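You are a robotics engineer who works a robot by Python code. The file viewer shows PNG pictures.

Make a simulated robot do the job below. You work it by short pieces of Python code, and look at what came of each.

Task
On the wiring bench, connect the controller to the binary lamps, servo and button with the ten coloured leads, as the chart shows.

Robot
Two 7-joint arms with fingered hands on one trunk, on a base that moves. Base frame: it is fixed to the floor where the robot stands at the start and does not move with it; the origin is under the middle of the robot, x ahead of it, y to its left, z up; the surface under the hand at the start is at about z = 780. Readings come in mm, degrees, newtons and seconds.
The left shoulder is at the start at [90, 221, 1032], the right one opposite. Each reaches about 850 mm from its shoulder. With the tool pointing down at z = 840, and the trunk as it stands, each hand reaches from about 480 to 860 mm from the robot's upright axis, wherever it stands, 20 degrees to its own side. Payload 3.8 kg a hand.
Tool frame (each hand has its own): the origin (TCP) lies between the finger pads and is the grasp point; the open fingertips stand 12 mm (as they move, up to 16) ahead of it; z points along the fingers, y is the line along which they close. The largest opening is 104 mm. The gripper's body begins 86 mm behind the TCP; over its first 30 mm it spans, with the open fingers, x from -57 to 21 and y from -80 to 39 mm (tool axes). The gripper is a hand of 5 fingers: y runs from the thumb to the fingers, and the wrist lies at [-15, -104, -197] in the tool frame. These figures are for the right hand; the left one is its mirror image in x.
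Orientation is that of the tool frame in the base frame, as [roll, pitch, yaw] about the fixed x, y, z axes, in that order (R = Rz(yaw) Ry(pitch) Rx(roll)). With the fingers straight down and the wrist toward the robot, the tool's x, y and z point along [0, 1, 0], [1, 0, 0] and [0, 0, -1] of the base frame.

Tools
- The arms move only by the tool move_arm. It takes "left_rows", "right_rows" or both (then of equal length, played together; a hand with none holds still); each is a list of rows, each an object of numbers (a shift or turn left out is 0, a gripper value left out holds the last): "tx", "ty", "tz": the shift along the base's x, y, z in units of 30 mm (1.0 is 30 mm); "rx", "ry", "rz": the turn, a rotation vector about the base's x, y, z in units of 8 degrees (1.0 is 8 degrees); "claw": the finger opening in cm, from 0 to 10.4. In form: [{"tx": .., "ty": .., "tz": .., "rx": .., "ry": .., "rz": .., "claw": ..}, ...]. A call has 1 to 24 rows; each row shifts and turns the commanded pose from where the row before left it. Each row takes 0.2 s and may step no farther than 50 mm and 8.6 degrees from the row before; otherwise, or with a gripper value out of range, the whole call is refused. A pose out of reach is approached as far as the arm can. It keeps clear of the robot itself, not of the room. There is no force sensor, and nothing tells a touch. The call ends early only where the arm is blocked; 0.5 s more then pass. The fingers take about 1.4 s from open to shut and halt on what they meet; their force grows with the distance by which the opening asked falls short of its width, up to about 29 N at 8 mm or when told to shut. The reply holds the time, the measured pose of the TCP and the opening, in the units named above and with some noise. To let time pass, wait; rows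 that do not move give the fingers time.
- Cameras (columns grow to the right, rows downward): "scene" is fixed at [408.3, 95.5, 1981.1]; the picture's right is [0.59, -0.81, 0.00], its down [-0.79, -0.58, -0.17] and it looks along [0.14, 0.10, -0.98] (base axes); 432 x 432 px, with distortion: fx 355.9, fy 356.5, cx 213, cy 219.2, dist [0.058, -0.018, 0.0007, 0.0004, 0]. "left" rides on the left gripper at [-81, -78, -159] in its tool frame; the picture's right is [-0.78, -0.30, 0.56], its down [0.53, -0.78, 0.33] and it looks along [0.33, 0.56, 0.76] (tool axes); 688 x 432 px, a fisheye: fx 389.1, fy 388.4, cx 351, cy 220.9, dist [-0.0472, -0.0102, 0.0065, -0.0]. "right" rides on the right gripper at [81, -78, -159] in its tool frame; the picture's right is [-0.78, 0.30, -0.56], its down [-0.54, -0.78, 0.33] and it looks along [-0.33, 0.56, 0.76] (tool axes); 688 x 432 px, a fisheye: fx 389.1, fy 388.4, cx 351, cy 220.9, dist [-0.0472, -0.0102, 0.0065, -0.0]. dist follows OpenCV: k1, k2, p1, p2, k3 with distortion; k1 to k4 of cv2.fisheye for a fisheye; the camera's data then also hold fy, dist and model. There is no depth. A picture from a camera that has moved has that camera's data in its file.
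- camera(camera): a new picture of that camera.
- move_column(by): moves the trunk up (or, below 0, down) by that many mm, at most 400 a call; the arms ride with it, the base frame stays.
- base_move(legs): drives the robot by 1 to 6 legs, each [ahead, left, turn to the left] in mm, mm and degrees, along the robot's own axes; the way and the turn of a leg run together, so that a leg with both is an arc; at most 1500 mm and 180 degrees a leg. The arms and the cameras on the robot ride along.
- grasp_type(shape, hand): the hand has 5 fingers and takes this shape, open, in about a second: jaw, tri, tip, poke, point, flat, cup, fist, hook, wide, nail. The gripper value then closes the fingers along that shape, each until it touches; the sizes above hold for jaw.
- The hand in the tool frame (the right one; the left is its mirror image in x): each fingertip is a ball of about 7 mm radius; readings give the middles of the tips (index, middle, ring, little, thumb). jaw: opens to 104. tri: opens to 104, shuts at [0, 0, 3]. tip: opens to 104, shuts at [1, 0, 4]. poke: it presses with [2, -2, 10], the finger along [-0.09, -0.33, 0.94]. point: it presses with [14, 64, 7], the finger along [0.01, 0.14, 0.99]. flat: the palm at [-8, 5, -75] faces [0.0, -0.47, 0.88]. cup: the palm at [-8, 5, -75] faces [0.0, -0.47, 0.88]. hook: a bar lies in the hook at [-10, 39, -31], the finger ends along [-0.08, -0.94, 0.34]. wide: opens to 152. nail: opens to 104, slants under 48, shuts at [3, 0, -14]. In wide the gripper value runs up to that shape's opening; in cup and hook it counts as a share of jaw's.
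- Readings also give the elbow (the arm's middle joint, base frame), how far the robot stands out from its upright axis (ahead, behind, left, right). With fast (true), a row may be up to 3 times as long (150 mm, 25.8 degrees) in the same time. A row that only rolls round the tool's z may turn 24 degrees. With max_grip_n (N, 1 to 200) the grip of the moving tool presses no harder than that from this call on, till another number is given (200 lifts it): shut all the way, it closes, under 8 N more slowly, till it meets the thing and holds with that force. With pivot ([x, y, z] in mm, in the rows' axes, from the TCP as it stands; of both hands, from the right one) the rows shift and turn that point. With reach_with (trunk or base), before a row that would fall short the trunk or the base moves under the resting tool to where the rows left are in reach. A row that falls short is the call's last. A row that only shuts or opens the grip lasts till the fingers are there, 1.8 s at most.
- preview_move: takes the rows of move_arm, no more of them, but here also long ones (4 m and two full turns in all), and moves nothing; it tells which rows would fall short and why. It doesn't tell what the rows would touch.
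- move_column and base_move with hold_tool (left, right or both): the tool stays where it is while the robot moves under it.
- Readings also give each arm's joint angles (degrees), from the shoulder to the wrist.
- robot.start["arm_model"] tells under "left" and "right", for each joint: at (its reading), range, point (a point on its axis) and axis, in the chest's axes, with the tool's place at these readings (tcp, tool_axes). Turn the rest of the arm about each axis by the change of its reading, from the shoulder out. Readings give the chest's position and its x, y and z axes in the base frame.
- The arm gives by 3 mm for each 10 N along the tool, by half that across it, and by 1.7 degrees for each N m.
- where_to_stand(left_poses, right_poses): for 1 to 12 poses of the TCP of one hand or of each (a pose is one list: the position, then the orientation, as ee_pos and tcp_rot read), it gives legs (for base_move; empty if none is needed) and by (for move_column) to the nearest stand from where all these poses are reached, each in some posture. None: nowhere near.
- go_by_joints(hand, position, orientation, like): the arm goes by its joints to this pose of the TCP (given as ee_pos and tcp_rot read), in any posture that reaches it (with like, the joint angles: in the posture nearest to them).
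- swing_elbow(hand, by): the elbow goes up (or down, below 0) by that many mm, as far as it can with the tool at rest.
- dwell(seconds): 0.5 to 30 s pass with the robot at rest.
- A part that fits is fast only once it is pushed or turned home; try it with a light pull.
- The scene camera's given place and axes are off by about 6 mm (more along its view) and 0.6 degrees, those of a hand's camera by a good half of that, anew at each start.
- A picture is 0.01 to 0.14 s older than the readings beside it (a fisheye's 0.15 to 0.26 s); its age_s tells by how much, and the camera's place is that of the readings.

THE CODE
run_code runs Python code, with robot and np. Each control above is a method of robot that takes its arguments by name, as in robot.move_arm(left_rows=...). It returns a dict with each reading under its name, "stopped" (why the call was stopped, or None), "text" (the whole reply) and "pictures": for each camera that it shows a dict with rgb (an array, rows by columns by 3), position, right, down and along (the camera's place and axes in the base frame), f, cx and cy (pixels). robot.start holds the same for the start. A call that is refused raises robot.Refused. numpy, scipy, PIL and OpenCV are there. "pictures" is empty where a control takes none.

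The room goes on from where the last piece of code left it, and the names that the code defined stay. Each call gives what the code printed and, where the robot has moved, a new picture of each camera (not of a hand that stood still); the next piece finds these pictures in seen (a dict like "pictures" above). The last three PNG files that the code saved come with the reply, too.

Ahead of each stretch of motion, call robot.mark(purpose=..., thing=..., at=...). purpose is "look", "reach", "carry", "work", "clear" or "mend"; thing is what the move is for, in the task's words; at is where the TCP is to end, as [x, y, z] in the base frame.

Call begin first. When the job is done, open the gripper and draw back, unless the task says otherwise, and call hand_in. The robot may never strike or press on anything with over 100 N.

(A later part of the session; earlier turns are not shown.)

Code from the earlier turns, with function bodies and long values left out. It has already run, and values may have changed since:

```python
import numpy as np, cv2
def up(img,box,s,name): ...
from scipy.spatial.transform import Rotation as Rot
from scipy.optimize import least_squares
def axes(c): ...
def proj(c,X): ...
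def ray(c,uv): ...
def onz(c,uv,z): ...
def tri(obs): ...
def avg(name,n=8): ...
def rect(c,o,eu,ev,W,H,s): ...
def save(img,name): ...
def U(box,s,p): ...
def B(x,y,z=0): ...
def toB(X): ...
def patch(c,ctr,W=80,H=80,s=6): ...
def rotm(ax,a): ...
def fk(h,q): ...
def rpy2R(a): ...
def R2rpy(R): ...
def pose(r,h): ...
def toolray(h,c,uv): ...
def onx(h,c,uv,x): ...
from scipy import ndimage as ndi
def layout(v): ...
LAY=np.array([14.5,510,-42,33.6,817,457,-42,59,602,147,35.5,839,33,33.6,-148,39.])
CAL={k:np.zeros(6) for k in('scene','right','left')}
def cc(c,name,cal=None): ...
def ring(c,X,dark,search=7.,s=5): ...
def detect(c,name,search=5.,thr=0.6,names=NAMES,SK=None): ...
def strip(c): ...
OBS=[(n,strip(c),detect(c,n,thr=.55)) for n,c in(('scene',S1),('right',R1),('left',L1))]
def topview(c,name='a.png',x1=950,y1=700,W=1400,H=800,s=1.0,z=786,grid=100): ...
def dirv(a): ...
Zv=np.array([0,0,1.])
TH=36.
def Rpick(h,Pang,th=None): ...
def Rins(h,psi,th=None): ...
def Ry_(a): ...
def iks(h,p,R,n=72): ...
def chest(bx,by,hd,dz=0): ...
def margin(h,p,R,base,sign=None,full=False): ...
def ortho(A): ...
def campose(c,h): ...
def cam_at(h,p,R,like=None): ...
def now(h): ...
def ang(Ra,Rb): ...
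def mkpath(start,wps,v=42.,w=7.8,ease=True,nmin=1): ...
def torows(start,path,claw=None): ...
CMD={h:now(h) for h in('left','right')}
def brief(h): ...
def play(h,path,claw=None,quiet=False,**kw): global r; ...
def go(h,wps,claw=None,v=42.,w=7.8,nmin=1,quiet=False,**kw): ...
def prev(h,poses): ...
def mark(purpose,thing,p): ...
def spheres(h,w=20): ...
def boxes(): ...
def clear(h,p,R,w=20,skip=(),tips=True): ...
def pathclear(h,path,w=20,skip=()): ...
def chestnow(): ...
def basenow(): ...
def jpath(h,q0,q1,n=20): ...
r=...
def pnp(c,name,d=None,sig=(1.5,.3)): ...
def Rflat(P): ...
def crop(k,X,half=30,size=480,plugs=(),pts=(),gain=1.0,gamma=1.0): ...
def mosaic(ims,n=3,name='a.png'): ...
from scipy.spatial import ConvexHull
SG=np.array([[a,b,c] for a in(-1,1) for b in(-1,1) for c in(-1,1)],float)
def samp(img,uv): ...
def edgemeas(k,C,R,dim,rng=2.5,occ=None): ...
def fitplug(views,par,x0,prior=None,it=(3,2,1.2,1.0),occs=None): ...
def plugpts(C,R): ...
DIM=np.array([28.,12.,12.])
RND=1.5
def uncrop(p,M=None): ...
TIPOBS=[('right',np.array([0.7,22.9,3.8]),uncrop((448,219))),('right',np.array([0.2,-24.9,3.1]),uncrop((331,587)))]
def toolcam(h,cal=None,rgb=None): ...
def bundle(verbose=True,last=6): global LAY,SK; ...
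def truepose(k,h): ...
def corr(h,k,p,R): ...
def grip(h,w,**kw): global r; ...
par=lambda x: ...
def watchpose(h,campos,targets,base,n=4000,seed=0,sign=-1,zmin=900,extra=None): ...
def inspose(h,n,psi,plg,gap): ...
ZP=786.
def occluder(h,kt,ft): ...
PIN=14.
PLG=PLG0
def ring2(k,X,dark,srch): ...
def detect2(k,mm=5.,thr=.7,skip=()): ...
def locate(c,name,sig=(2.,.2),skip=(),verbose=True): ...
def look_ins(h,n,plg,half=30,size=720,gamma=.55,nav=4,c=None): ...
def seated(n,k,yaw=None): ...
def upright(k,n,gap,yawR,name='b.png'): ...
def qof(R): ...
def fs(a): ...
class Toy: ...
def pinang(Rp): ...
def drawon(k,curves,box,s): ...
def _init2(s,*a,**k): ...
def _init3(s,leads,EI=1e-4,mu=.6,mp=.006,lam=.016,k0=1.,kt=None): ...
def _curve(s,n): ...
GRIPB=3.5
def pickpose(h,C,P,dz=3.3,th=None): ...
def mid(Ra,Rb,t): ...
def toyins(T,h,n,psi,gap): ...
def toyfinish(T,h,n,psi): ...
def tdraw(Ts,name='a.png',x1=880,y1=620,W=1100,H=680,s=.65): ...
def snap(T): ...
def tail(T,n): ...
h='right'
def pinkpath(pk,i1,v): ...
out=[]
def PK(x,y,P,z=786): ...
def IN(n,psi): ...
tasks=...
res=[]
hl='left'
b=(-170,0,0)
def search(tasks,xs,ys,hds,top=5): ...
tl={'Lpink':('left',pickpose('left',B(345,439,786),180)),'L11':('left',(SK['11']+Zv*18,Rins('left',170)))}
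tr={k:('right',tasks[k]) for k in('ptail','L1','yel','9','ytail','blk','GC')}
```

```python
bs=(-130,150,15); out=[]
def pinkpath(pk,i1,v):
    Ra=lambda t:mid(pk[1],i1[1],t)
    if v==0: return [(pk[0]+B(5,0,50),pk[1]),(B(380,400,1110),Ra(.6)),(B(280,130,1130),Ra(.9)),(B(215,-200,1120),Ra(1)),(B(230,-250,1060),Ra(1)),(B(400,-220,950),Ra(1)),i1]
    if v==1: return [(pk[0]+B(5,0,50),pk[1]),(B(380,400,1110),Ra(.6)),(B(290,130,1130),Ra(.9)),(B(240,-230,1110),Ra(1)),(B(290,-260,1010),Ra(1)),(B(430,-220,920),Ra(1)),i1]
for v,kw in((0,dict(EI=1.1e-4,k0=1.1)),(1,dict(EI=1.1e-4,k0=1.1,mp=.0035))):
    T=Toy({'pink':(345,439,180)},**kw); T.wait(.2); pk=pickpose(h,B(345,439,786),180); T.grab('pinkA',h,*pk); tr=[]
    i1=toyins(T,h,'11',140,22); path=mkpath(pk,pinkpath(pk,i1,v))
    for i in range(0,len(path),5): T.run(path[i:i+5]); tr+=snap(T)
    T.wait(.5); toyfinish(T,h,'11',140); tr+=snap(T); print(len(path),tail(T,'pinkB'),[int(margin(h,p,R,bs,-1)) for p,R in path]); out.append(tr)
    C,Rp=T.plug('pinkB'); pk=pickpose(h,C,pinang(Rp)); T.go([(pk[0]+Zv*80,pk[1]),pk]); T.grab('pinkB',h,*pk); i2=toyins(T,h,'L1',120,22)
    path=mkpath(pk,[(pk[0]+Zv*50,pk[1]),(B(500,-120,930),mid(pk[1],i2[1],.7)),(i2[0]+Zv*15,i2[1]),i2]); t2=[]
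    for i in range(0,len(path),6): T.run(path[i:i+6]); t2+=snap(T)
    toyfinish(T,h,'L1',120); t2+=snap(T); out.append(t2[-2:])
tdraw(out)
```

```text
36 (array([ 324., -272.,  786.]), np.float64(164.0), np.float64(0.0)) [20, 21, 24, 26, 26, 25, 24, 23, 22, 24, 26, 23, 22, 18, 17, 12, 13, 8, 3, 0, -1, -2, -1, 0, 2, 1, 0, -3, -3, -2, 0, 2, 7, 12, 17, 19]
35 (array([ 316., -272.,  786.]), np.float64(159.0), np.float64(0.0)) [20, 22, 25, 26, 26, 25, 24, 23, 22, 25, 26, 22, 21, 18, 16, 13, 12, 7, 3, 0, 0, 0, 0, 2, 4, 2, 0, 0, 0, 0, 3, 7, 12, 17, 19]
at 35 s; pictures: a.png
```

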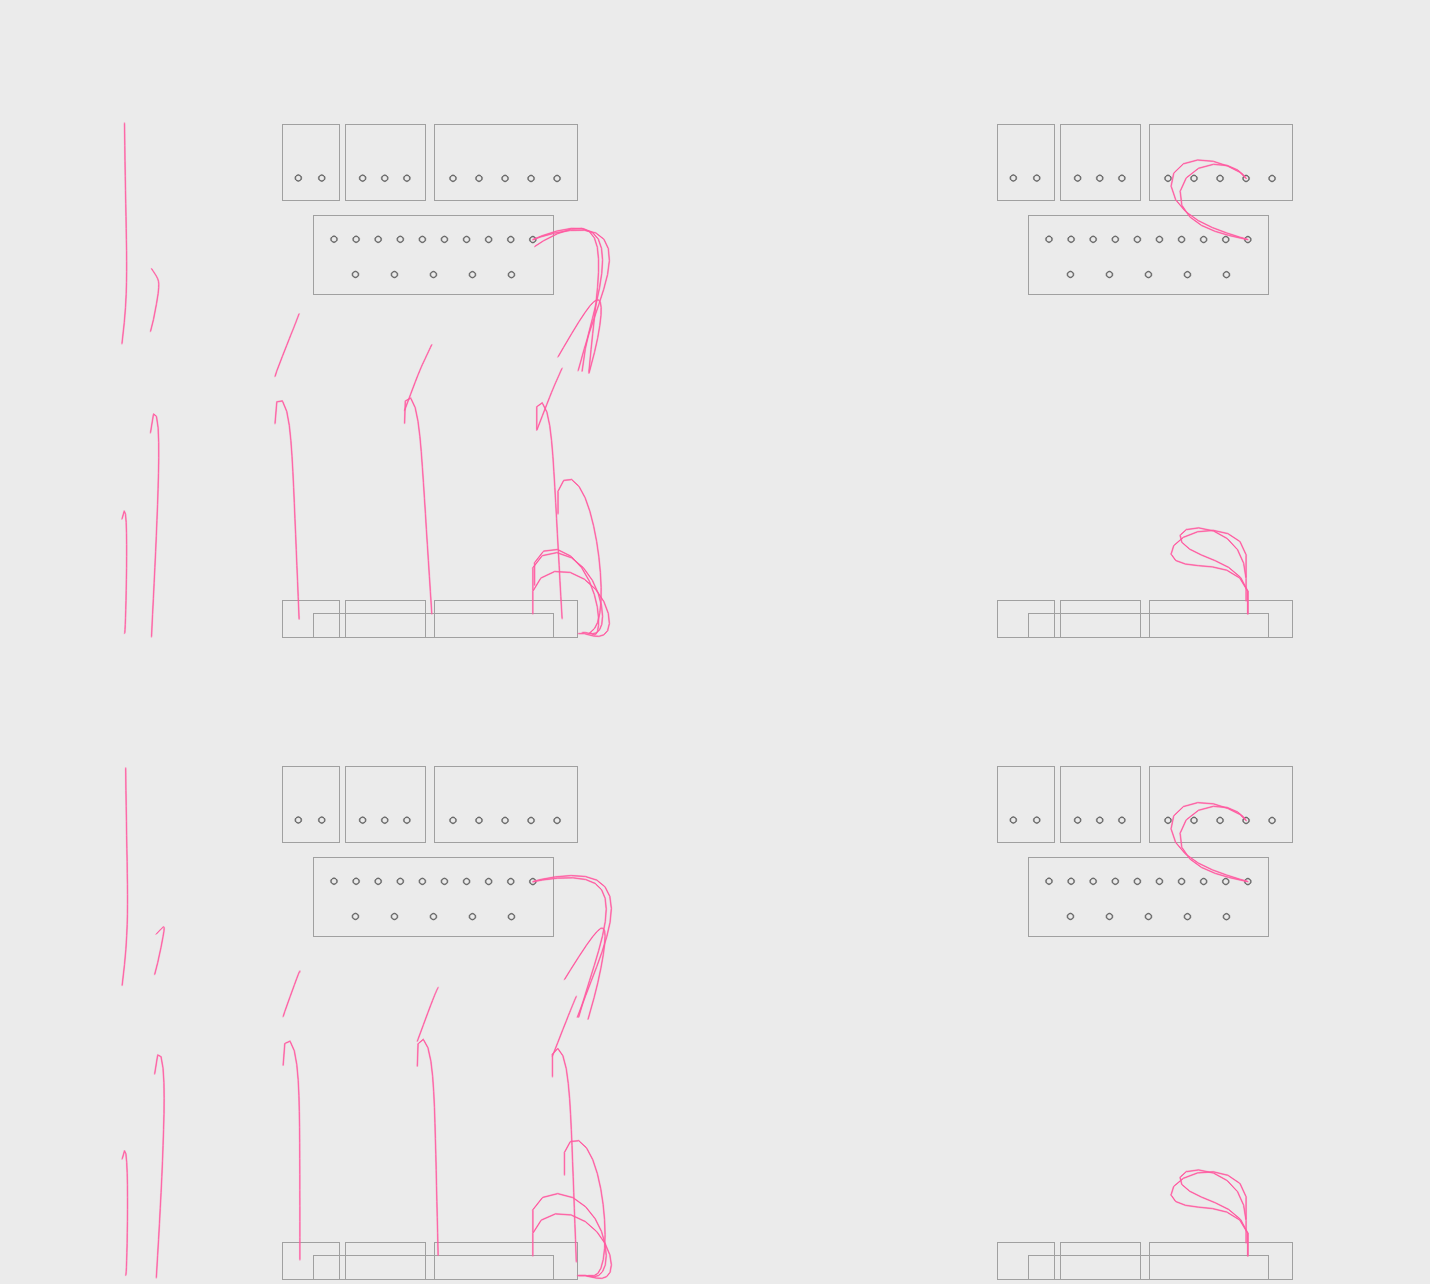

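```python
def pick3(h,C,Rp,dz=3.3,th=None):
    "pinch pose for a plug that may be pitched"
    t=np.radians(TH if th is None else th); a=Rp[:,0]; side=np.cross(Zv,a); side/=np.linalg.norm(side); u=np.cross(a,side)
    x=np.cos(t)*a+np.sin(t)*u; z=np.sin(t)*a-np.cos(t)*u; s=1 if h=='right' else -1; x=x*s; R=np.array([x,np.cross(z,x),z]).T
    return C-a*GRIPB+u*dz-R@np.array([0.7*s,-0.5,2.6]),R
out=[]
for psi,kw in((120,dict(EI=1.1e-4,k0=1.1)),(120,dict(EI=1.1e-4,k0=1.1,mp=.0035)),(140,dict(EI=1.1e-4,k0=1.1))):
    T=Toy({'yellow':(284,211,90)},**kw); T.wait(.2); pk=pickpose(h,B(284,211,786),90); T.grab('yellowA',h,*pk); tr=[]
    i1=toyins(T,h,'L2',psi,10); path=mkpath(pk,[(pk[0]+B(0,-5,45),pk[1]),(B(420,-30,900),mid(pk[1],i1[1],.6)),(i1[0]+B(-45,25,8),i1[1]),i1])
    for i in range(0,len(path),5): T.run(path[i:i+5]); tr+=snap(T)
    T.wait(.5); toyfinish(T,h,'L2',psi); tr+=snap(T); C,Rp=T.plug('yellowB'); pk=pick3(h,C,Rp); print(len(path),tail(T,'yellowB'),clear(h,*pk,tips=False)); out.append(tr)
    T.go([(pk[0]+Zv*80,pk[1]),pk]); T.grab('yellowB',h,*pk); i2=toyins(T,h,'9',140,12)
    T.go([(pk[0]+Zv*50,pk[1]),(i2[0]+B(-50,0,30),mid(pk[1],i2[1],.8)),i2]); t2=snap(T); toyfinish(T,h,'9',140); T.wait(1); t2+=snap(T); out.append(t2)
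tdraw(out,x1=720,y1=300,W=750,H=520,s=.7)
```

```text
16 (array([ 287., -171.,  786.]), np.float64(181.0), np.float64(-0.0)) [(8.5, 'table', 15), (40.0, 'ctrl', 21), (135.1, 'lamps', 23)]
16 (array([ 290., -177.,  786.]), np.float64(183.0), np.float64(-0.0)) [(8.5, 'table', 15), (37.8, 'ctrl', 21), (131.0, 'lamps', 23)]
17 (array([ 287., -160.,  786.]), np.float64(177.0), np.float64(-0.0)) [(8.5, 'table', 15), (41.1, 'ctrl', 20), (141.3, 'lamps', 23)]
at 35 s; pictures: a.png
```

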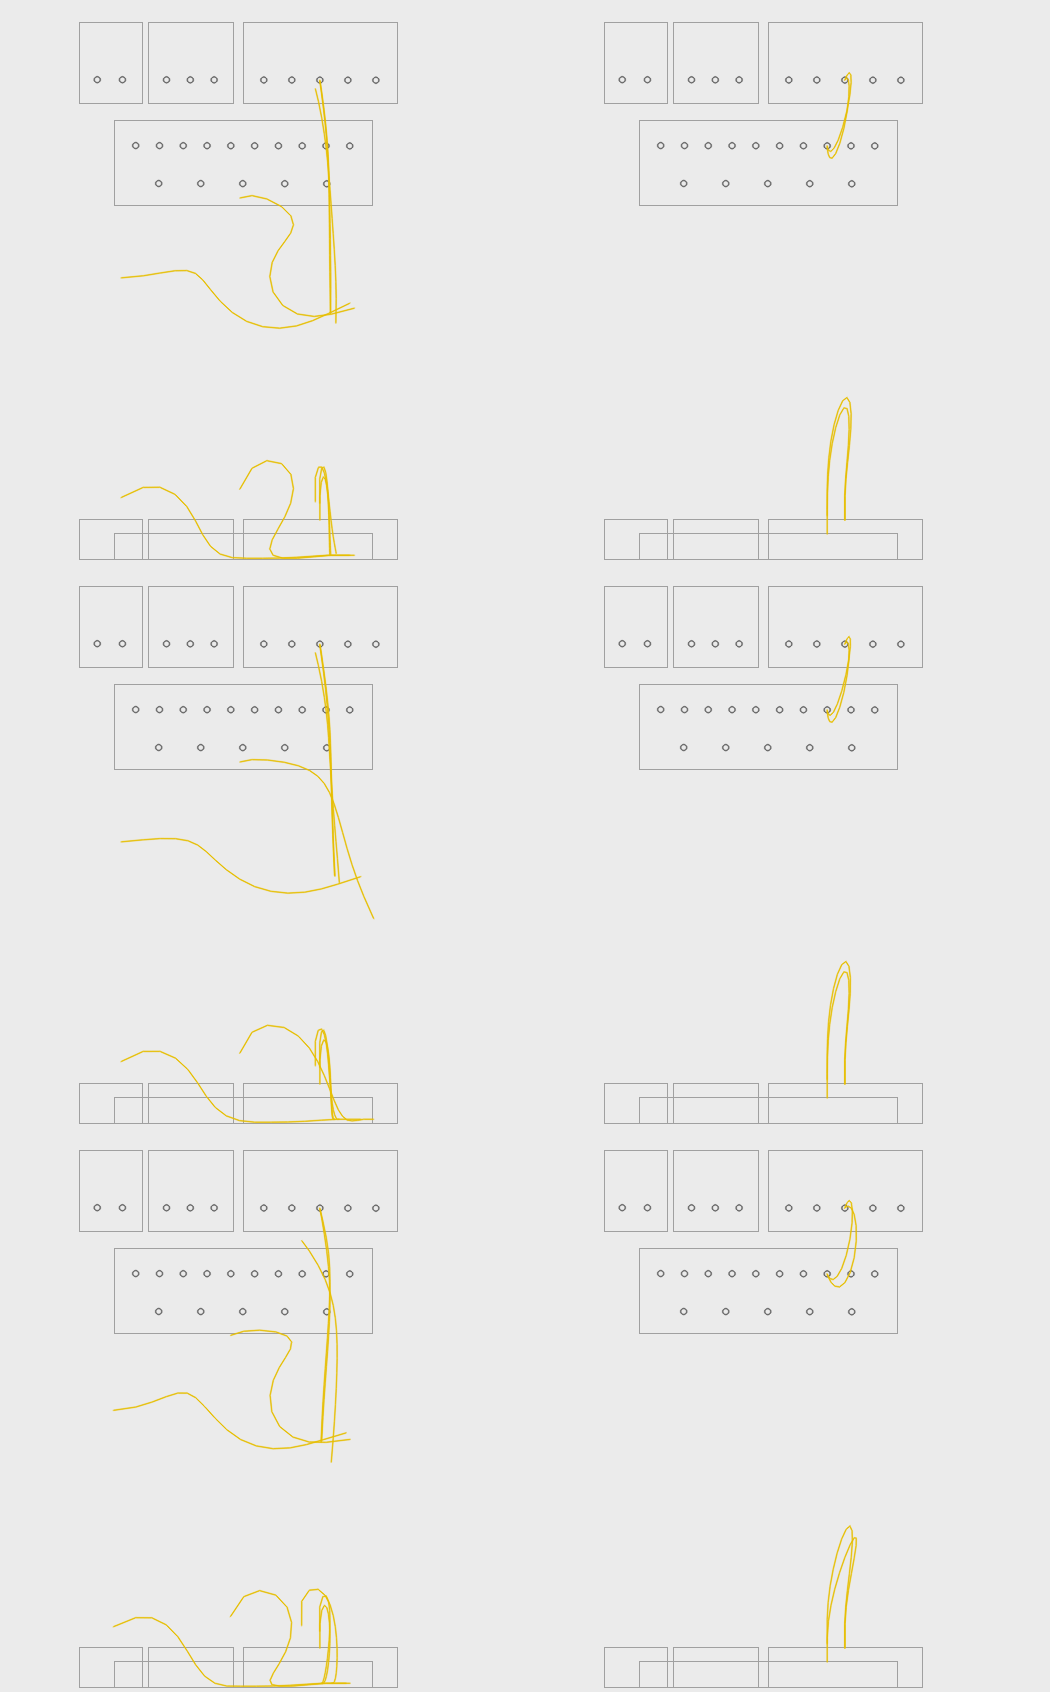

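```python
def Rtilt(h,az,t): return mid(Rpick(h,az),Rins(h,az),t)
def ride(pose_,b0,b1,n=10):
    o=[]
    for t in np.linspace(0,1,n+1)[1:]:
        t=t*t*(3-2*t); b=np.array(b0)*(1-t)+np.array(b1)*t; Rz=rotm([0,0,1],np.radians(b[2]-b0[2])); o.append((B(b[0],b[1])+Rz@(pose_[0]-B(b0[0],b0[1])),Rz@pose_[1]))
    return o
b0=(-130,150,15); b1=(-170,0,0); out=[]
def pinkA(pk): return mkpath(pk,[(pk[0]+B(5,0,50),pk[1]),(B(400,420,1000),Rtilt(h,160,.3)),(B(370,380,1150),Rtilt(h,125,.55))])
def pinkB(st,i1): return mkpath(st,[(B(295,-150,1140),Rtilt(h,100,.55)),(B(315,-175,1060),Rtilt(h,100,.6)),(B(440,-160,950),mid(Rtilt(h,100,.6),i1[1],.6)),(i1[0]+B(-45,25,10),i1[1]),i1])
for kw in(dict(EI=1.1e-4,k0=1.1),dict(EI=1.1e-4,k0=1.1,mp=.0035),dict(EI=.8e-4,k0=1.1,mp=.008),dict(EI=1.5e-4,k0=1.,mp=.006)):
    T=Toy({'pink':(345,439,180)},**kw); T.wait(.2); pk=pickpose(h,B(345,439,786),180); T.grab('pinkA',h,*pk); tr=[]
    i1=toyins(T,h,'L1',125,12); pa=pinkA(pk); pr=ride(pa[-1],b0,b1); pb=pinkB(pr[-1],i1); path=pa+pr+pb
    for i in range(0,len(path),5): T.run(path[i:i+5]); tr+=snap(T)
    T.wait(.5); toyfinish(T,h,'L1',125); tr+=snap(T); print(len(path),tail(T,'pinkB')); out.append(tr)
print([int(margin(h,p,R,b0,-1)) for p,R in pa],[int(margin(h,p,R,b1,-1)) for p,R in pb])
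tdraw(out,s=.6)
```

```text
40 (array([ 321., -232.,  786.]), np.float64(165.0), np.float64(0.0))
40 (array([ 314., -241.,  786.]), np.float64(170.0), np.float64(0.0))
40 (array([ 306., -190.,  786.]), np.float64(158.0), np.float64(0.0))
40 (array([ 324., -239.,  786.]), np.float64(161.0), np.float64(-0.0))
[20, 22, 27, 30, 32, 33, 33, 31, 29, 26, 17, 15] [21, 20, 19, 18, 17, 16, 14, 18, 19, 23, 25, 28, 33, 38, 42, 47, 52, 53]
at 35 s; pictures: a.png
```

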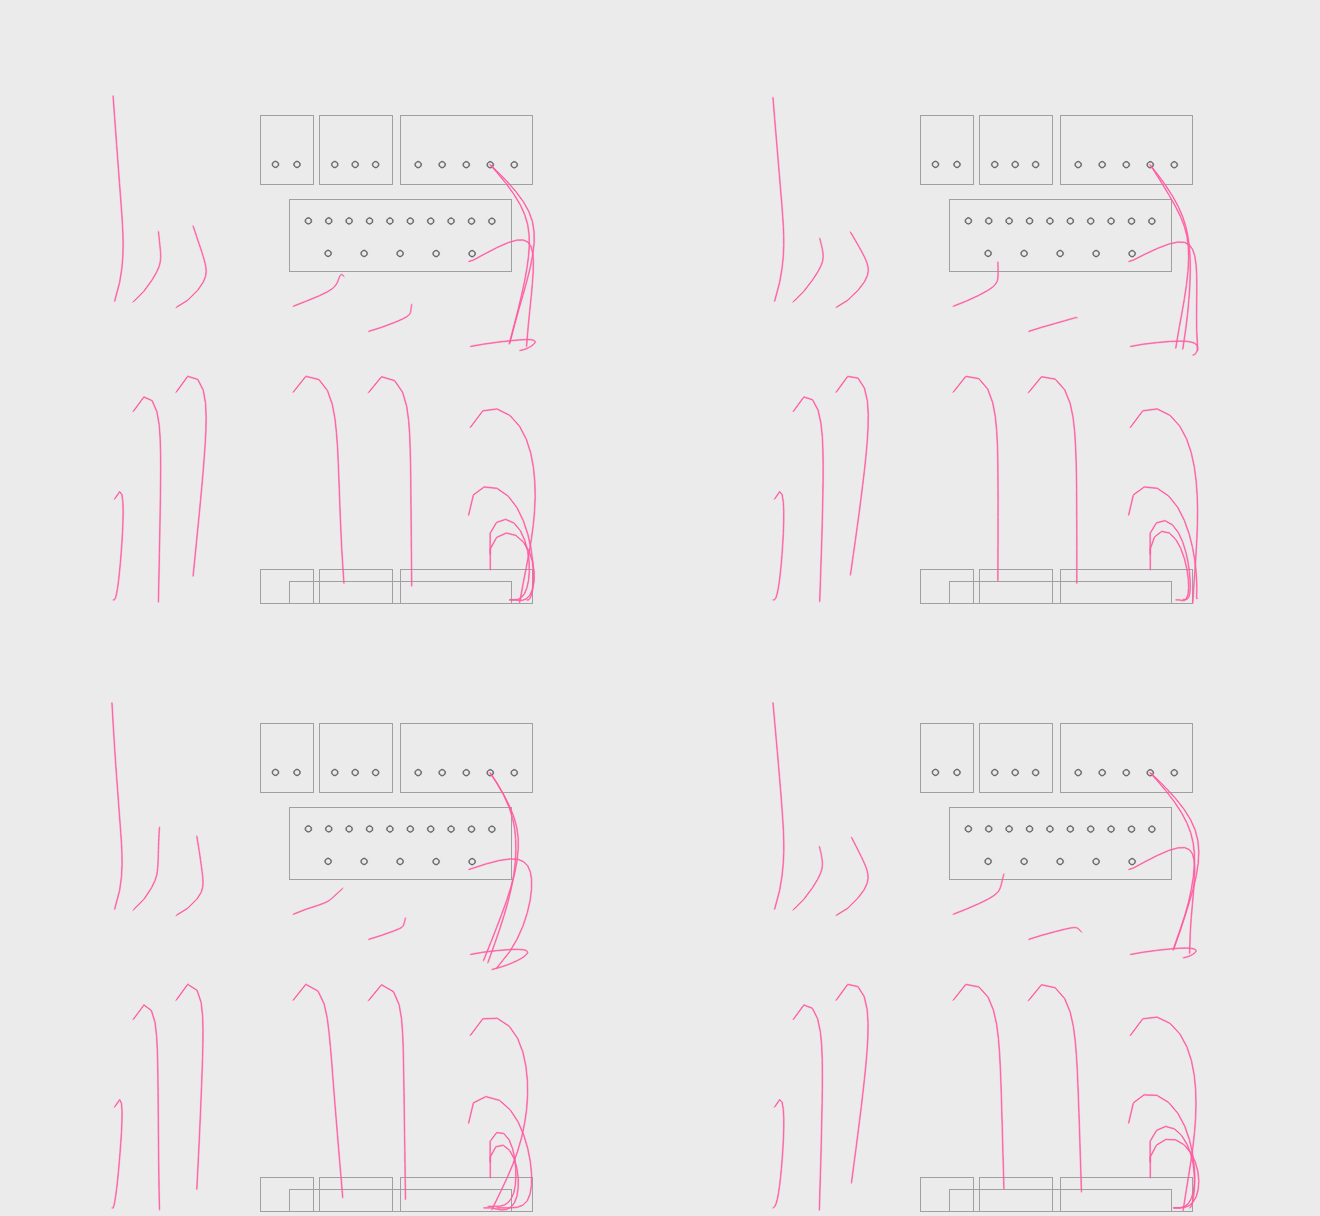

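```python
def base_to(x,y,hd,**kw):
    global r
    bx,by,bh=basenow(); dh=hd-bh; a=np.radians(bh+dh/2); d=np.array([x-bx,y-by]); sc=1/np.sinc(np.radians(dh)/2/np.pi)
    leg=[float(sc*(d[0]*np.cos(a)+d[1]*np.sin(a))),float(sc*(-d[0]*np.sin(a)+d[1]*np.cos(a))),float(dh)]
    r=robot.base_move(legs=[leg],**kw); print('base',np.round(basenow(),1),r['stopped'],r['clock'])
    for hh in CMD: CMD[hh]=now(hh)
def hoverpose(h,C,P,up=25):
    p,R=pickpose(h,C,P,4.); return p+Zv*up-R[:,1]*up*.28,R
C=B(345,439,786); Pa=180; hv=hoverpose(h,C,Pa)
mark('reach','pink lead, first plug',pickpose(h,C,Pa)[0])
base_to(*b0)
path=mkpath(CMD[h],[(hv[0]+B(0,-25,45),mid(CMD[h][1],hv[1],.85)),hv]); print(len(path),pathclear(h,path,30)); o=prev(h,path+[pickpose(h,C,Pa)])
```

```text
base [-129.   144.2   14.5] None 36.9
10 (27.3, 'table', 5, 9)
every row is in reach
at 37 s; pictures: scene, right, left
```

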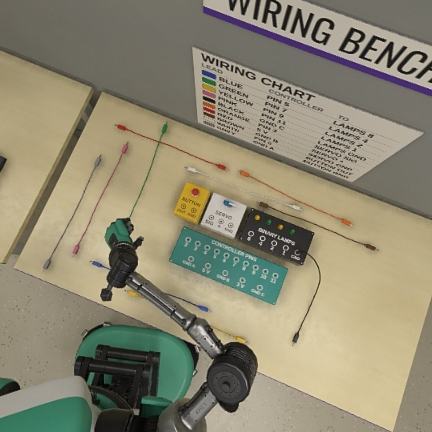

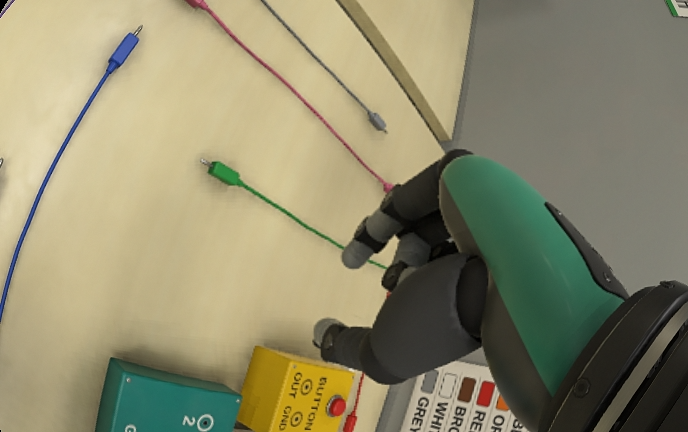

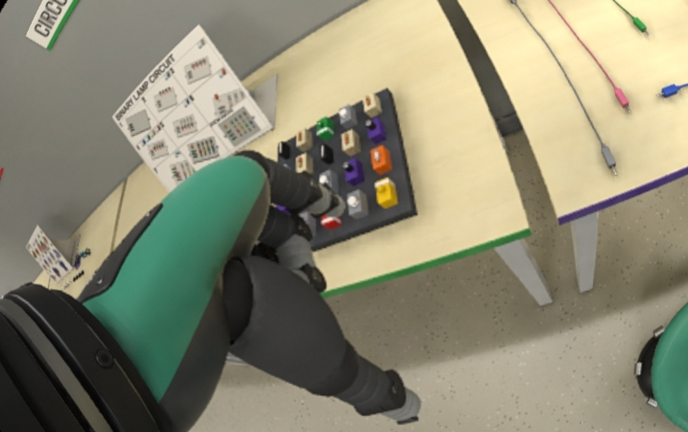

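```python
def bundle(verbose=True,last=6):
    global LAY,SK
    def res(x):
        S=layout(x[:16]); cal={'scene':x[16:22],'right':x[22:28],'left':x[28:34]}; o=[]
        for i,(nm,c,d) in enumerate(OBS):
            e=x[34+6*i:40+6*i]
            k=cc(c,nm,cal[nm]+(e if nm!='scene' else 0)); ns=list(d)
            o.append(((proj(k,np.array([S[n] for n in ns]))-np.array([d[n] for n in ns]))/0.12).ravel())
            o.append(e/np.array([.9,.9,.9,.12,.12,.12]))
        o.append(cal['scene']/[5,5,10,.5,.5,.5])
        for h in('right','left'): o.append(cal[h]/[2.5,2.5,4,.3,.3,.3])
        for h,X,uv in TIPOBS: o.append((proj(toolcam(h,cal[h]),X)-uv)/1.0)
        o.append((x[[3,7,10,13,15]]-[34,60,36,34,40])/0.03); o.append([(x[4]-816)/.5])
        return np.concatenate(o)
    x0=np.r_[LAY,CAL['scene'],CAL['right'],CAL['left'],np.zeros(6*len(OBS))]
    s=least_squares(res,x0,loss='soft_l1',f_scale=1.5,x_scale='jac'); x=s.x
    LAY=x[:16].copy(); CAL['scene'],CAL['right'],CAL['left']=x[16:22].copy(),x[22:28].copy(),x[28:34].copy(); SK=layout(LAY)
    if verbose:
        sd=np.sqrt(np.diag(np.linalg.inv(s.jac.T@s.jac))); print('LAY',LAY.round(2))
        for i,k in enumerate(('scene','right','left')): print(k,CAL[k].round(2),sd[16+6*i:22+6*i].round(2))
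        print([ (proj(toolcam(h),X)-uv).round(1) for h,X,uv in TIPOBS])
bundle()
def handview(h,nav=4,verbose=True):
    "picture with the camera's pose taken half from reading, half from command, then refined on any rings"
    c=avg(h,nav); p,R=campose(c,h); c2=cam_at(h,(p+CMD[h][0])/2,mid(R,CMD[h][1],.5),c); handview.raw=c
    k=locate(c2,h,sig=(1.5,.2),verbose=False)
    if verbose: print('rings',len(locate.d),locate.e.round(2))
    return k
def seeplug(h,k,C,Pa,z=None,it=(5,3,1.5,1),show=True,gamma=.7):
    z=ZP if z is None else z; b=toB(C); ft=np.array(r[h+'_fingertips']); occ=occluder(h,toolcam(h),ft)
    x,sd,e,n=fitplug([k],lambda x:(B(x[0],x[1],z),Rflat(x[2]),DIM),[b[0],b[1],Pa],it=it,occs=[occ]); C=B(x[0],x[1],z); print('plug',x.round(1),sd.round(2),round(e,2),n)
    if show: p,R=truepose(k,h); save(crop(k,C,45,640,plugs=[(C,Rflat(x[2]))],pts=[p+R@ft[0],p+R@ft[4]],gamma=gamma),'a.png')
    return C,x[2]
play(h,path,claw=30)
k=handview(h); C,Pa=seeplug(h,k,C,Pa)
```

```text
LAY [  14.54  512.43  -44.87   33.98  815.88  458.35  -44.96   60.    606.42  145.1    35.98  835.71   30.18   34.03 -154.87   40.03]
scene [ 0.1   2.18 -0.03 -0.23  0.34 -0.68] [4.22 4.51 1.18 0.22 0.21 0.09]
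right [ 0.29 -1.27 -0.36 -0.53 -0.1   0.54] [0.35 0.38 0.65 0.06 0.06 0.07]
left [-2.9   0.79  0.75  0.04  0.09 -0.17] [1.28 1.21 1.35 0.14 0.15 0.13]
[array([-0.1,  0.6]), array([-0.9,  0.3])]
t 39.4 stopped None | right tcpB [352.  430.5 817.1] -cmd [ 1.5 -2.   0.4] [ 0.11 -0.05 -0.1 ] read-cam [0.6 0.4 0.4] open 29.8 idx [ 1.3 22.2  3.8] th [  0.  -22.4   3.8] 
  q [99.8, 0.2, -90.1, 45.1, 134.1, -70.3, -29.0] elbow [291.  58. 998.] chest z 1043.9
rings 0 [0. 0. 0. 0. 0. 0.]
plug [344.4 440.5 179.5] [0.13 0.05 0.45] 0.23 75
at 39 s; pictures: scene, right, a.png
```

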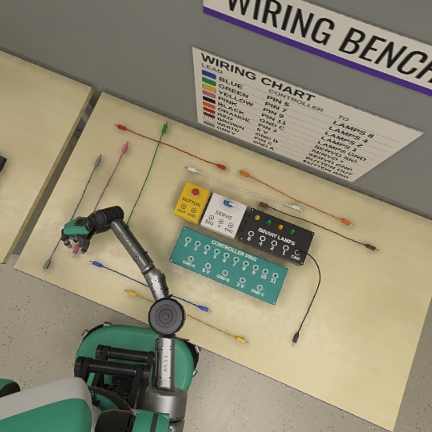

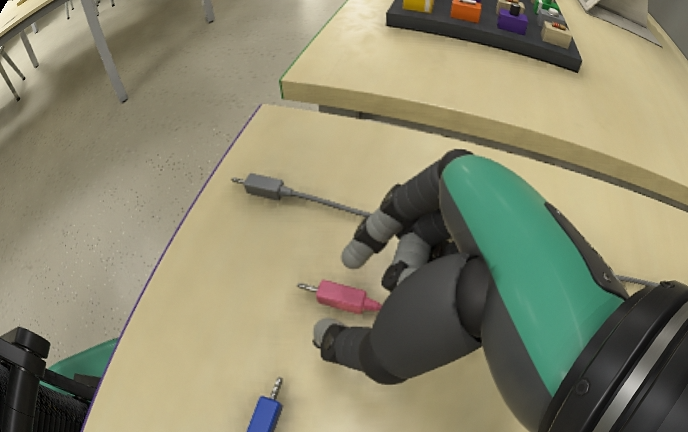

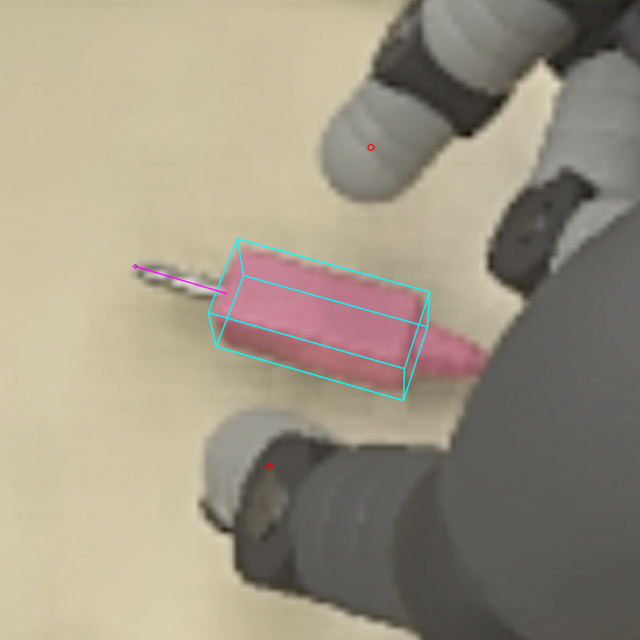

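```python
def pinch(h,k,C,Pa,dz=1.6,th=None):
    global PLG
    p,R=corr(h,k,*pickpose(h,C,Pa,dz,th)); st=CMD[h]
    a=p+Zv*13; path=[((st[0]+a)/2,mid(st[1],R,.6)),(a,R),(p+Zv*5,R),(p+Zv*1.5,R),(p,R)]
    if np.linalg.norm(st[0]-a)<8: path=path[1:]
    play(h,path,quiet=True); grip(h,0)
pinch(h,k,C,Pa)
EDGEMODE='rgb'
def edgemeas(k,C,R,dim,rng=2.5,occ=None):
    loc=SG*(dim/2-RND); uv=proj(k,C+loc@R.T); hull=ConvexHull(uv).vertices; sc=np.linalg.norm(proj(k,C+k['right'])-proj(k,C)); out=[]
    ax=proj(k,np.array([C-R[:,0]*(dim[0]/2+14),C+R[:,0]*(dim[0]/2+PIN)])); ad=(ax[1]-ax[0])/np.linalg.norm(ax[1]-ax[0]); cen=proj(k,C)
    H,W=k['rgb'].shape[:2]; x0,y0=int(max(cen[0]-90,0)),int(max(cen[1]-90,0)); img=k['rgb'][y0:y0+180,x0:x0+180].astype(np.float32)
    if EDGEMODE=='chroma': img=img/(img.sum(2,keepdims=True)+40)*400
    for a,b in zip(hull,np.roll(hull,-1)):
        e=uv[b]-uv[a]; L=np.linalg.norm(e)
        if L<2.5: continue
        n=np.array([e[1],-e[0]])/L
        if n@(uv[a]-cen)<0: n=-n
        for t in np.linspace(.1,.9,max(int(L/1.3),2)):
            p=uv[a]+e*t+n*RND*sc; da=(p-cen)@ad; dl=abs(np.cross(ad,p-cen))/sc
            if dl<(2.7 if da>0 else 4.5): continue
            if not(4<p[0]<W-4 and 4<p[1]<H-4): continue
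            if occ is not None and occ(p): continue
            ss=np.arange(-rng*sc-1.5,rng*sc+1.5,.25); pr=samp(img,p+ss[:,None]*n-[x0,y0])
            g=np.linalg.norm(ndi.gaussian_filter1d(pr,2.5,axis=0,order=1),axis=1)*4; g2=g*np.exp(-.5*(ss/(rng*sc*1.2))**2); i=g2[3:-3].argmax()+3
            if g[i]<4: continue
            while 1<i<len(g)-2 and max(g[i-1],g[i+1])>g[i]: i+=1 if g[i+1]>g[i-1] else -1
            den=g[i-1]-2*g[i]+g[i+1]; o=ss[i]+(.125*(g[i-1]-g[i+1])/den if den<0 else 0)
            out.append((SG[a]*(1-t)+SG[b]*t,n,p+n*o,sc))
    return out
def nominal(h,th=None):
    p,R=pickpose(h,B(0,0,0),0,4.,th); return R.T@(-p),R.T@Rflat(0)
def inhand(h,rgb,plg0,tipuv=None,su=.4,sy=.6,srot=(6,1.5,6),it=(3,2,1.2,1),start=None):
    "plug pose in the tool frame; plg0 gives the priors for depth and for the turn about the pinch"
    kt=toolcam(h,rgb=rgb); ft=np.array(r[h+'_fingertips']); C0,R0=plg0
    par=lambda x:(C0+R0@x[:3],R0@Rot.from_rotvec(np.radians(x[3:])).as_matrix(),DIM)
    def prior(x):
        o=np.r_[x[0]/4,x[1]/1.5,x[2]/su,x[3:]/srot]*2
        if tipuv is not None: C,R,_=par(x); o=np.r_[o,np.tile((proj(kt,C+R[:,0]*(DIM[0]/2+PIN))-tipuv)/.5,4)]
        return o
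    x,sd,e,n=fitplug([kt],par,np.zeros(6) if start is None else start,prior,it=it,occs=[occluder(h,kt,ft)]); print('inhand',x.round(1),'res',round(e,2),n); inhand.x=x
    return par(x)[:2]
def showhand(h,rgb,plg,name='a.png',gamma=.7):
    kt=toolcam(h,rgb=rgb); X=plg[0]+plg[1][:,0]*6; im=crop(kt,X,28,600,plugs=[plg],gamma=gamma)
    if fitplug.ms[0] is not None:
        for u in fitplug.ms[0][2]: cv2.circle(im,tuple(int(v) for v in u*crop.M[0,0]+crop.M[:,2]),2,(0,255,0),-1)
    save(np.hstack([im,crop(kt,X,28,600,gamma=gamma)]),name)
k=handview(h); EDGEMODE='chroma'; print(nominal(h)[0])
PLG=inhand(h,k['rgb'],nominal(h)); showhand(h,k['rgb'],PLG)
p,R=truepose(k,h); print(toB(p+R@PLG[0]),toB(p))
```

```text
t 41.6 stopped None | right tcpB [349.5 440.1 791.7] -cmd [ 0.2 -1.9  2.6] [ 0.16 -0.02 -0.06] read-cam [2.4 1.1 0.2] open 14.5 idx [ 1.1 16.6  4. ] th [  1.9 -17.5   3.2] 
  q [97.0, -2.9, -89.8, 40.3, 133.0, -69.8, -31.3] elbow [283.  75. 986.] chest z 1043.9
rings 0 [0. 0. 0. 0. 0. 0.]
[ 1.18041847 -0.5         7.89331636]
inhand [-0.1 -0.9 -0.  -4.6  0.2  1.9] res 0.18 62
[343.92810876 441.47358477 784.69480851] [349.40397772 441.02081259 790.40181005]
at 42 s; pictures: scene, right, a.png
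```

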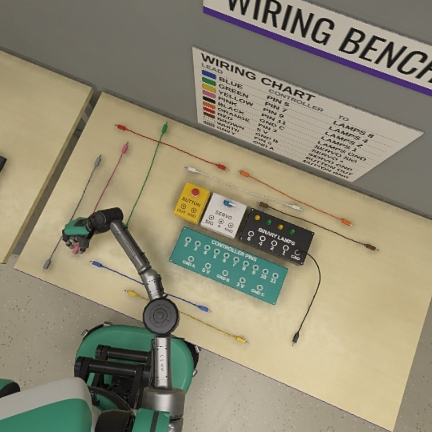

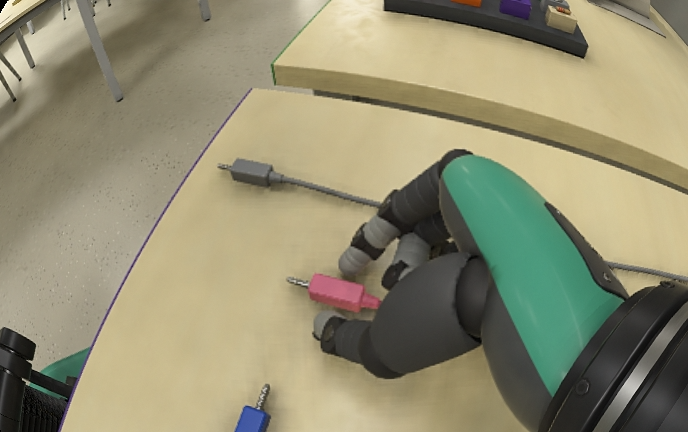

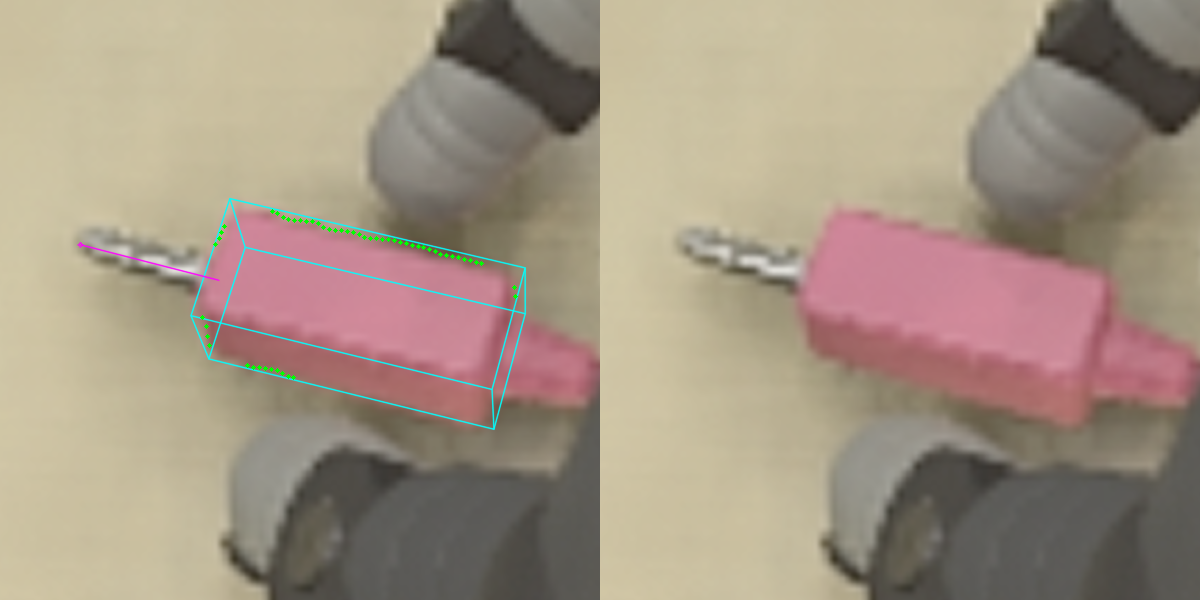

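```python
p,R=CMD[h]; play(h,[(p+Zv*1.,R),(p+Zv*2.,R),(p+Zv*2.,R)],claw=0)
k=handview(h); PLG=inhand(h,k['rgb'],nominal(h)); showhand(h,k['rgb'],PLG)
p,R=truepose(k,h); print(toB(p+R@PLG[0]),toB(p))
```

```text
t 42.9 stopped None | right tcpB [349.2 440.4 793.5] -cmd [-0.1 -1.5  2.4] [ 0.14 -0.02 -0.08] read-cam [ 2.2 -0.1 -0.5] open 2.6 idx [12.5  5.8  4.2] th [ -0.8 -10.5   2.8] 
  q [97.0, -2.8, -89.7, 40.7, 132.9, -69.8, -31.0] elbow [285.  72. 987.] chest z 1043.9
rings 0 [0. 0. 0. 0. 0. 0.]
inhand [-2.4  1.1 -0.   0.4  0.1  6.1] res 0.19 22
[346.03910385 439.22560003 786.07714116] [349.24424381 440.82985019 791.77675766]
at 43 s; pictures: scene, right, a.png
```

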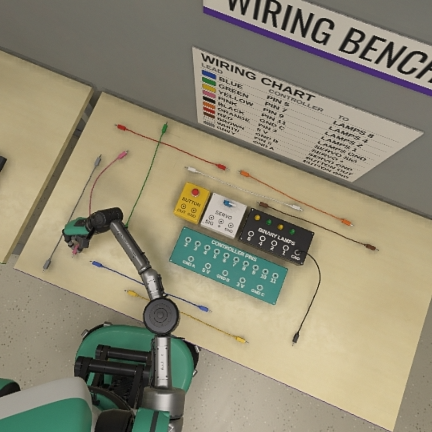

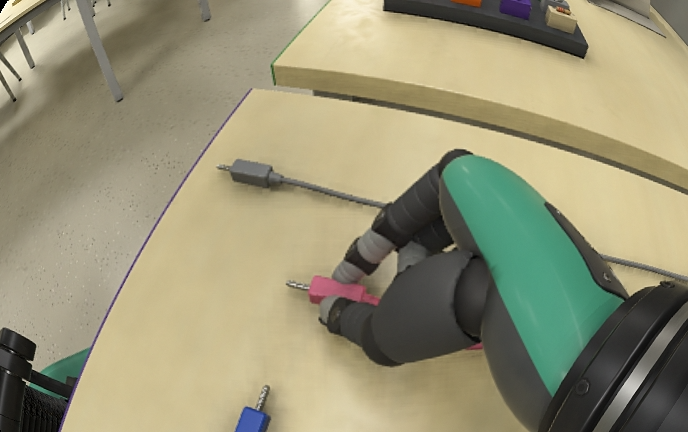

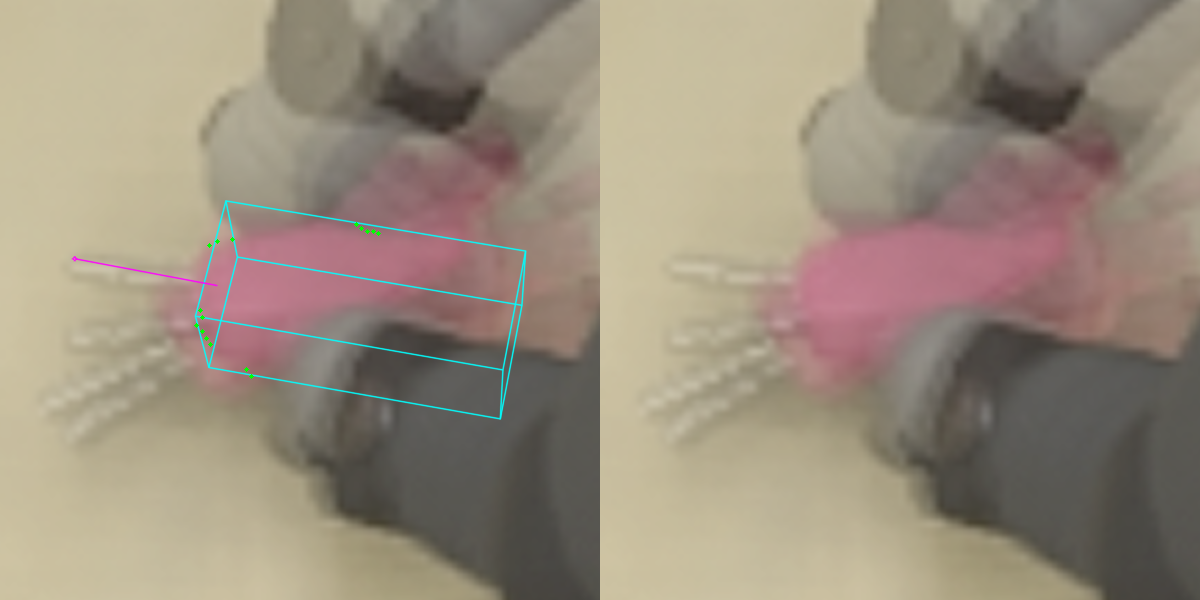

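```python
c=robot.camera(camera='right')['pictures']['right']; s=robot.camera(camera='scene')['pictures']['scene']
up(c['rgb'],(200,130,500,400),3,'a.png'); topview(s,'b.png',x1=900,y1=650,W=600,H=700,s=1.3)
```

```text
at 44 s; pictures: a.png, b.png
```

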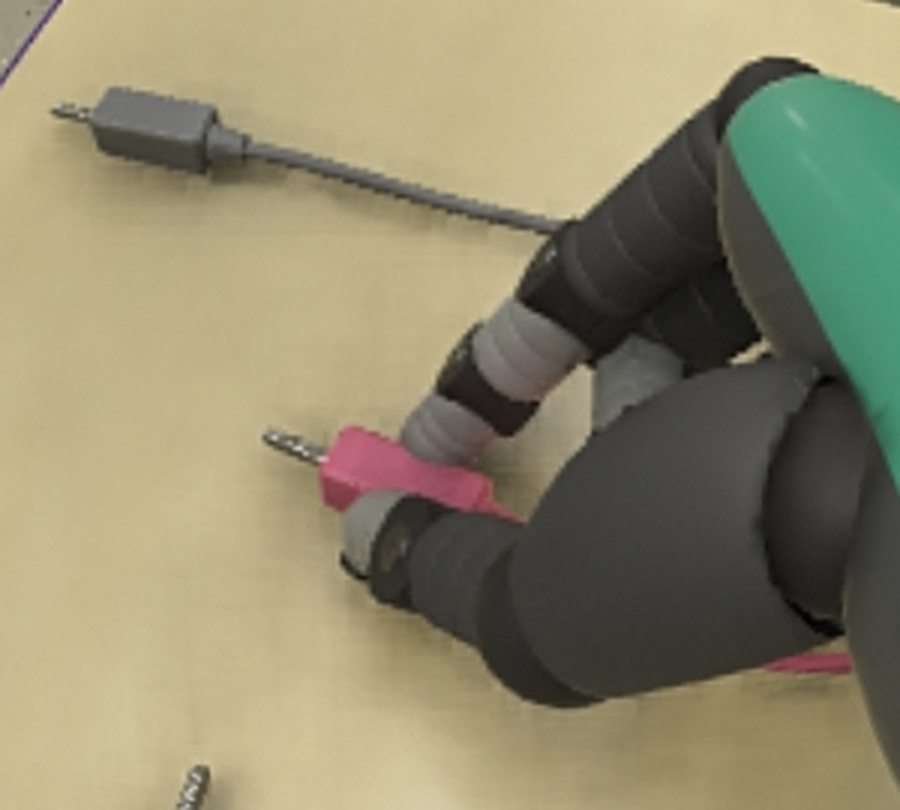

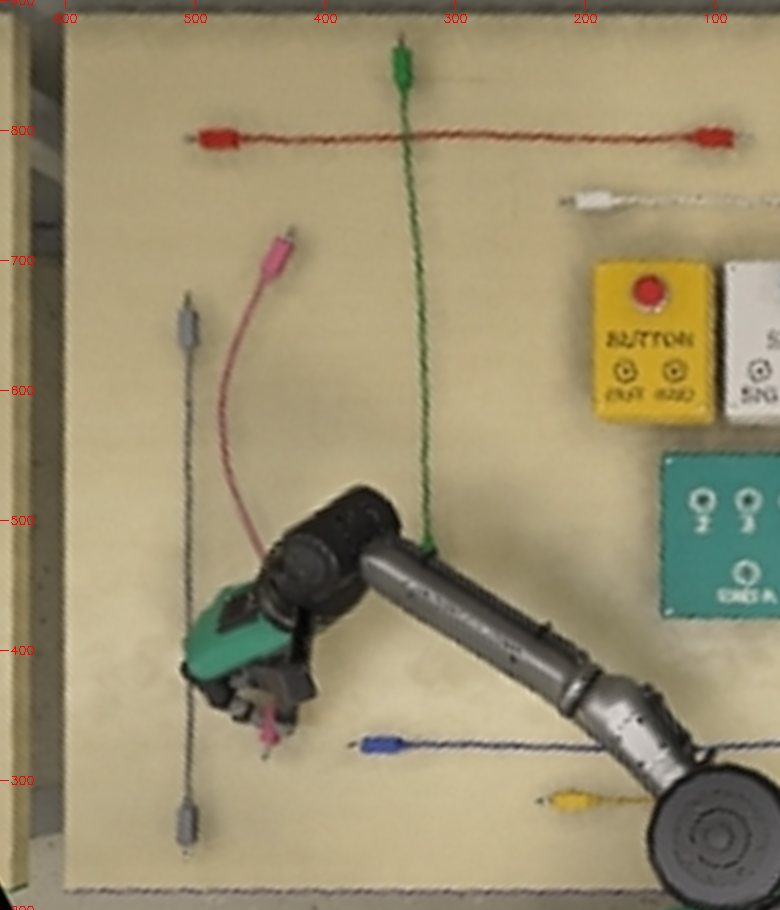

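```python
mark('mend','pink lead, first plug (pinch anew)',CMD[h][0])
p,R=CMD[h]; play(h,[(p+Zv*1.,R),(p+Zv*3.,R),(p+Zv*6.,R),(p+Zv*8.,R)],claw=32)
k=handview(h); C,Pa=seeplug(h,k,C,Pa,it=(6,4,2,1.2,1)); print(r['right_fingertips'])
```

```text
t 45.5 stopped None | right tcpB [349.5 440.  799.3] -cmd [ 0.2 -2.   0.2] [ 0.09 -0.07 -0.15] read-cam [ 0.7 -0.5  0.6] open 30.4 idx [ 0.2 24.   4.4] th [ -0.2 -24.3   3. ] 
  q [97.6, -2.2, -89.4, 41.9, 132.7, -69.8, -30.1] elbow [286.  74. 985.] chest z 1043.9
rings 0 [0. 0. 0. 0. 0. 0.]
plug [342.2 435.7 179.8] [0.28 0.05 0.62] 0.25 48
[[0.2, 24.0, 4.4], [-8.2, -4.1, -47.9], [-24.9, -6.9, -56.4], [-35.3, -7.5, -62.5], [-0.2, -24.3, 3.0]]
at 46 s; pictures: scene, right, a.png
```

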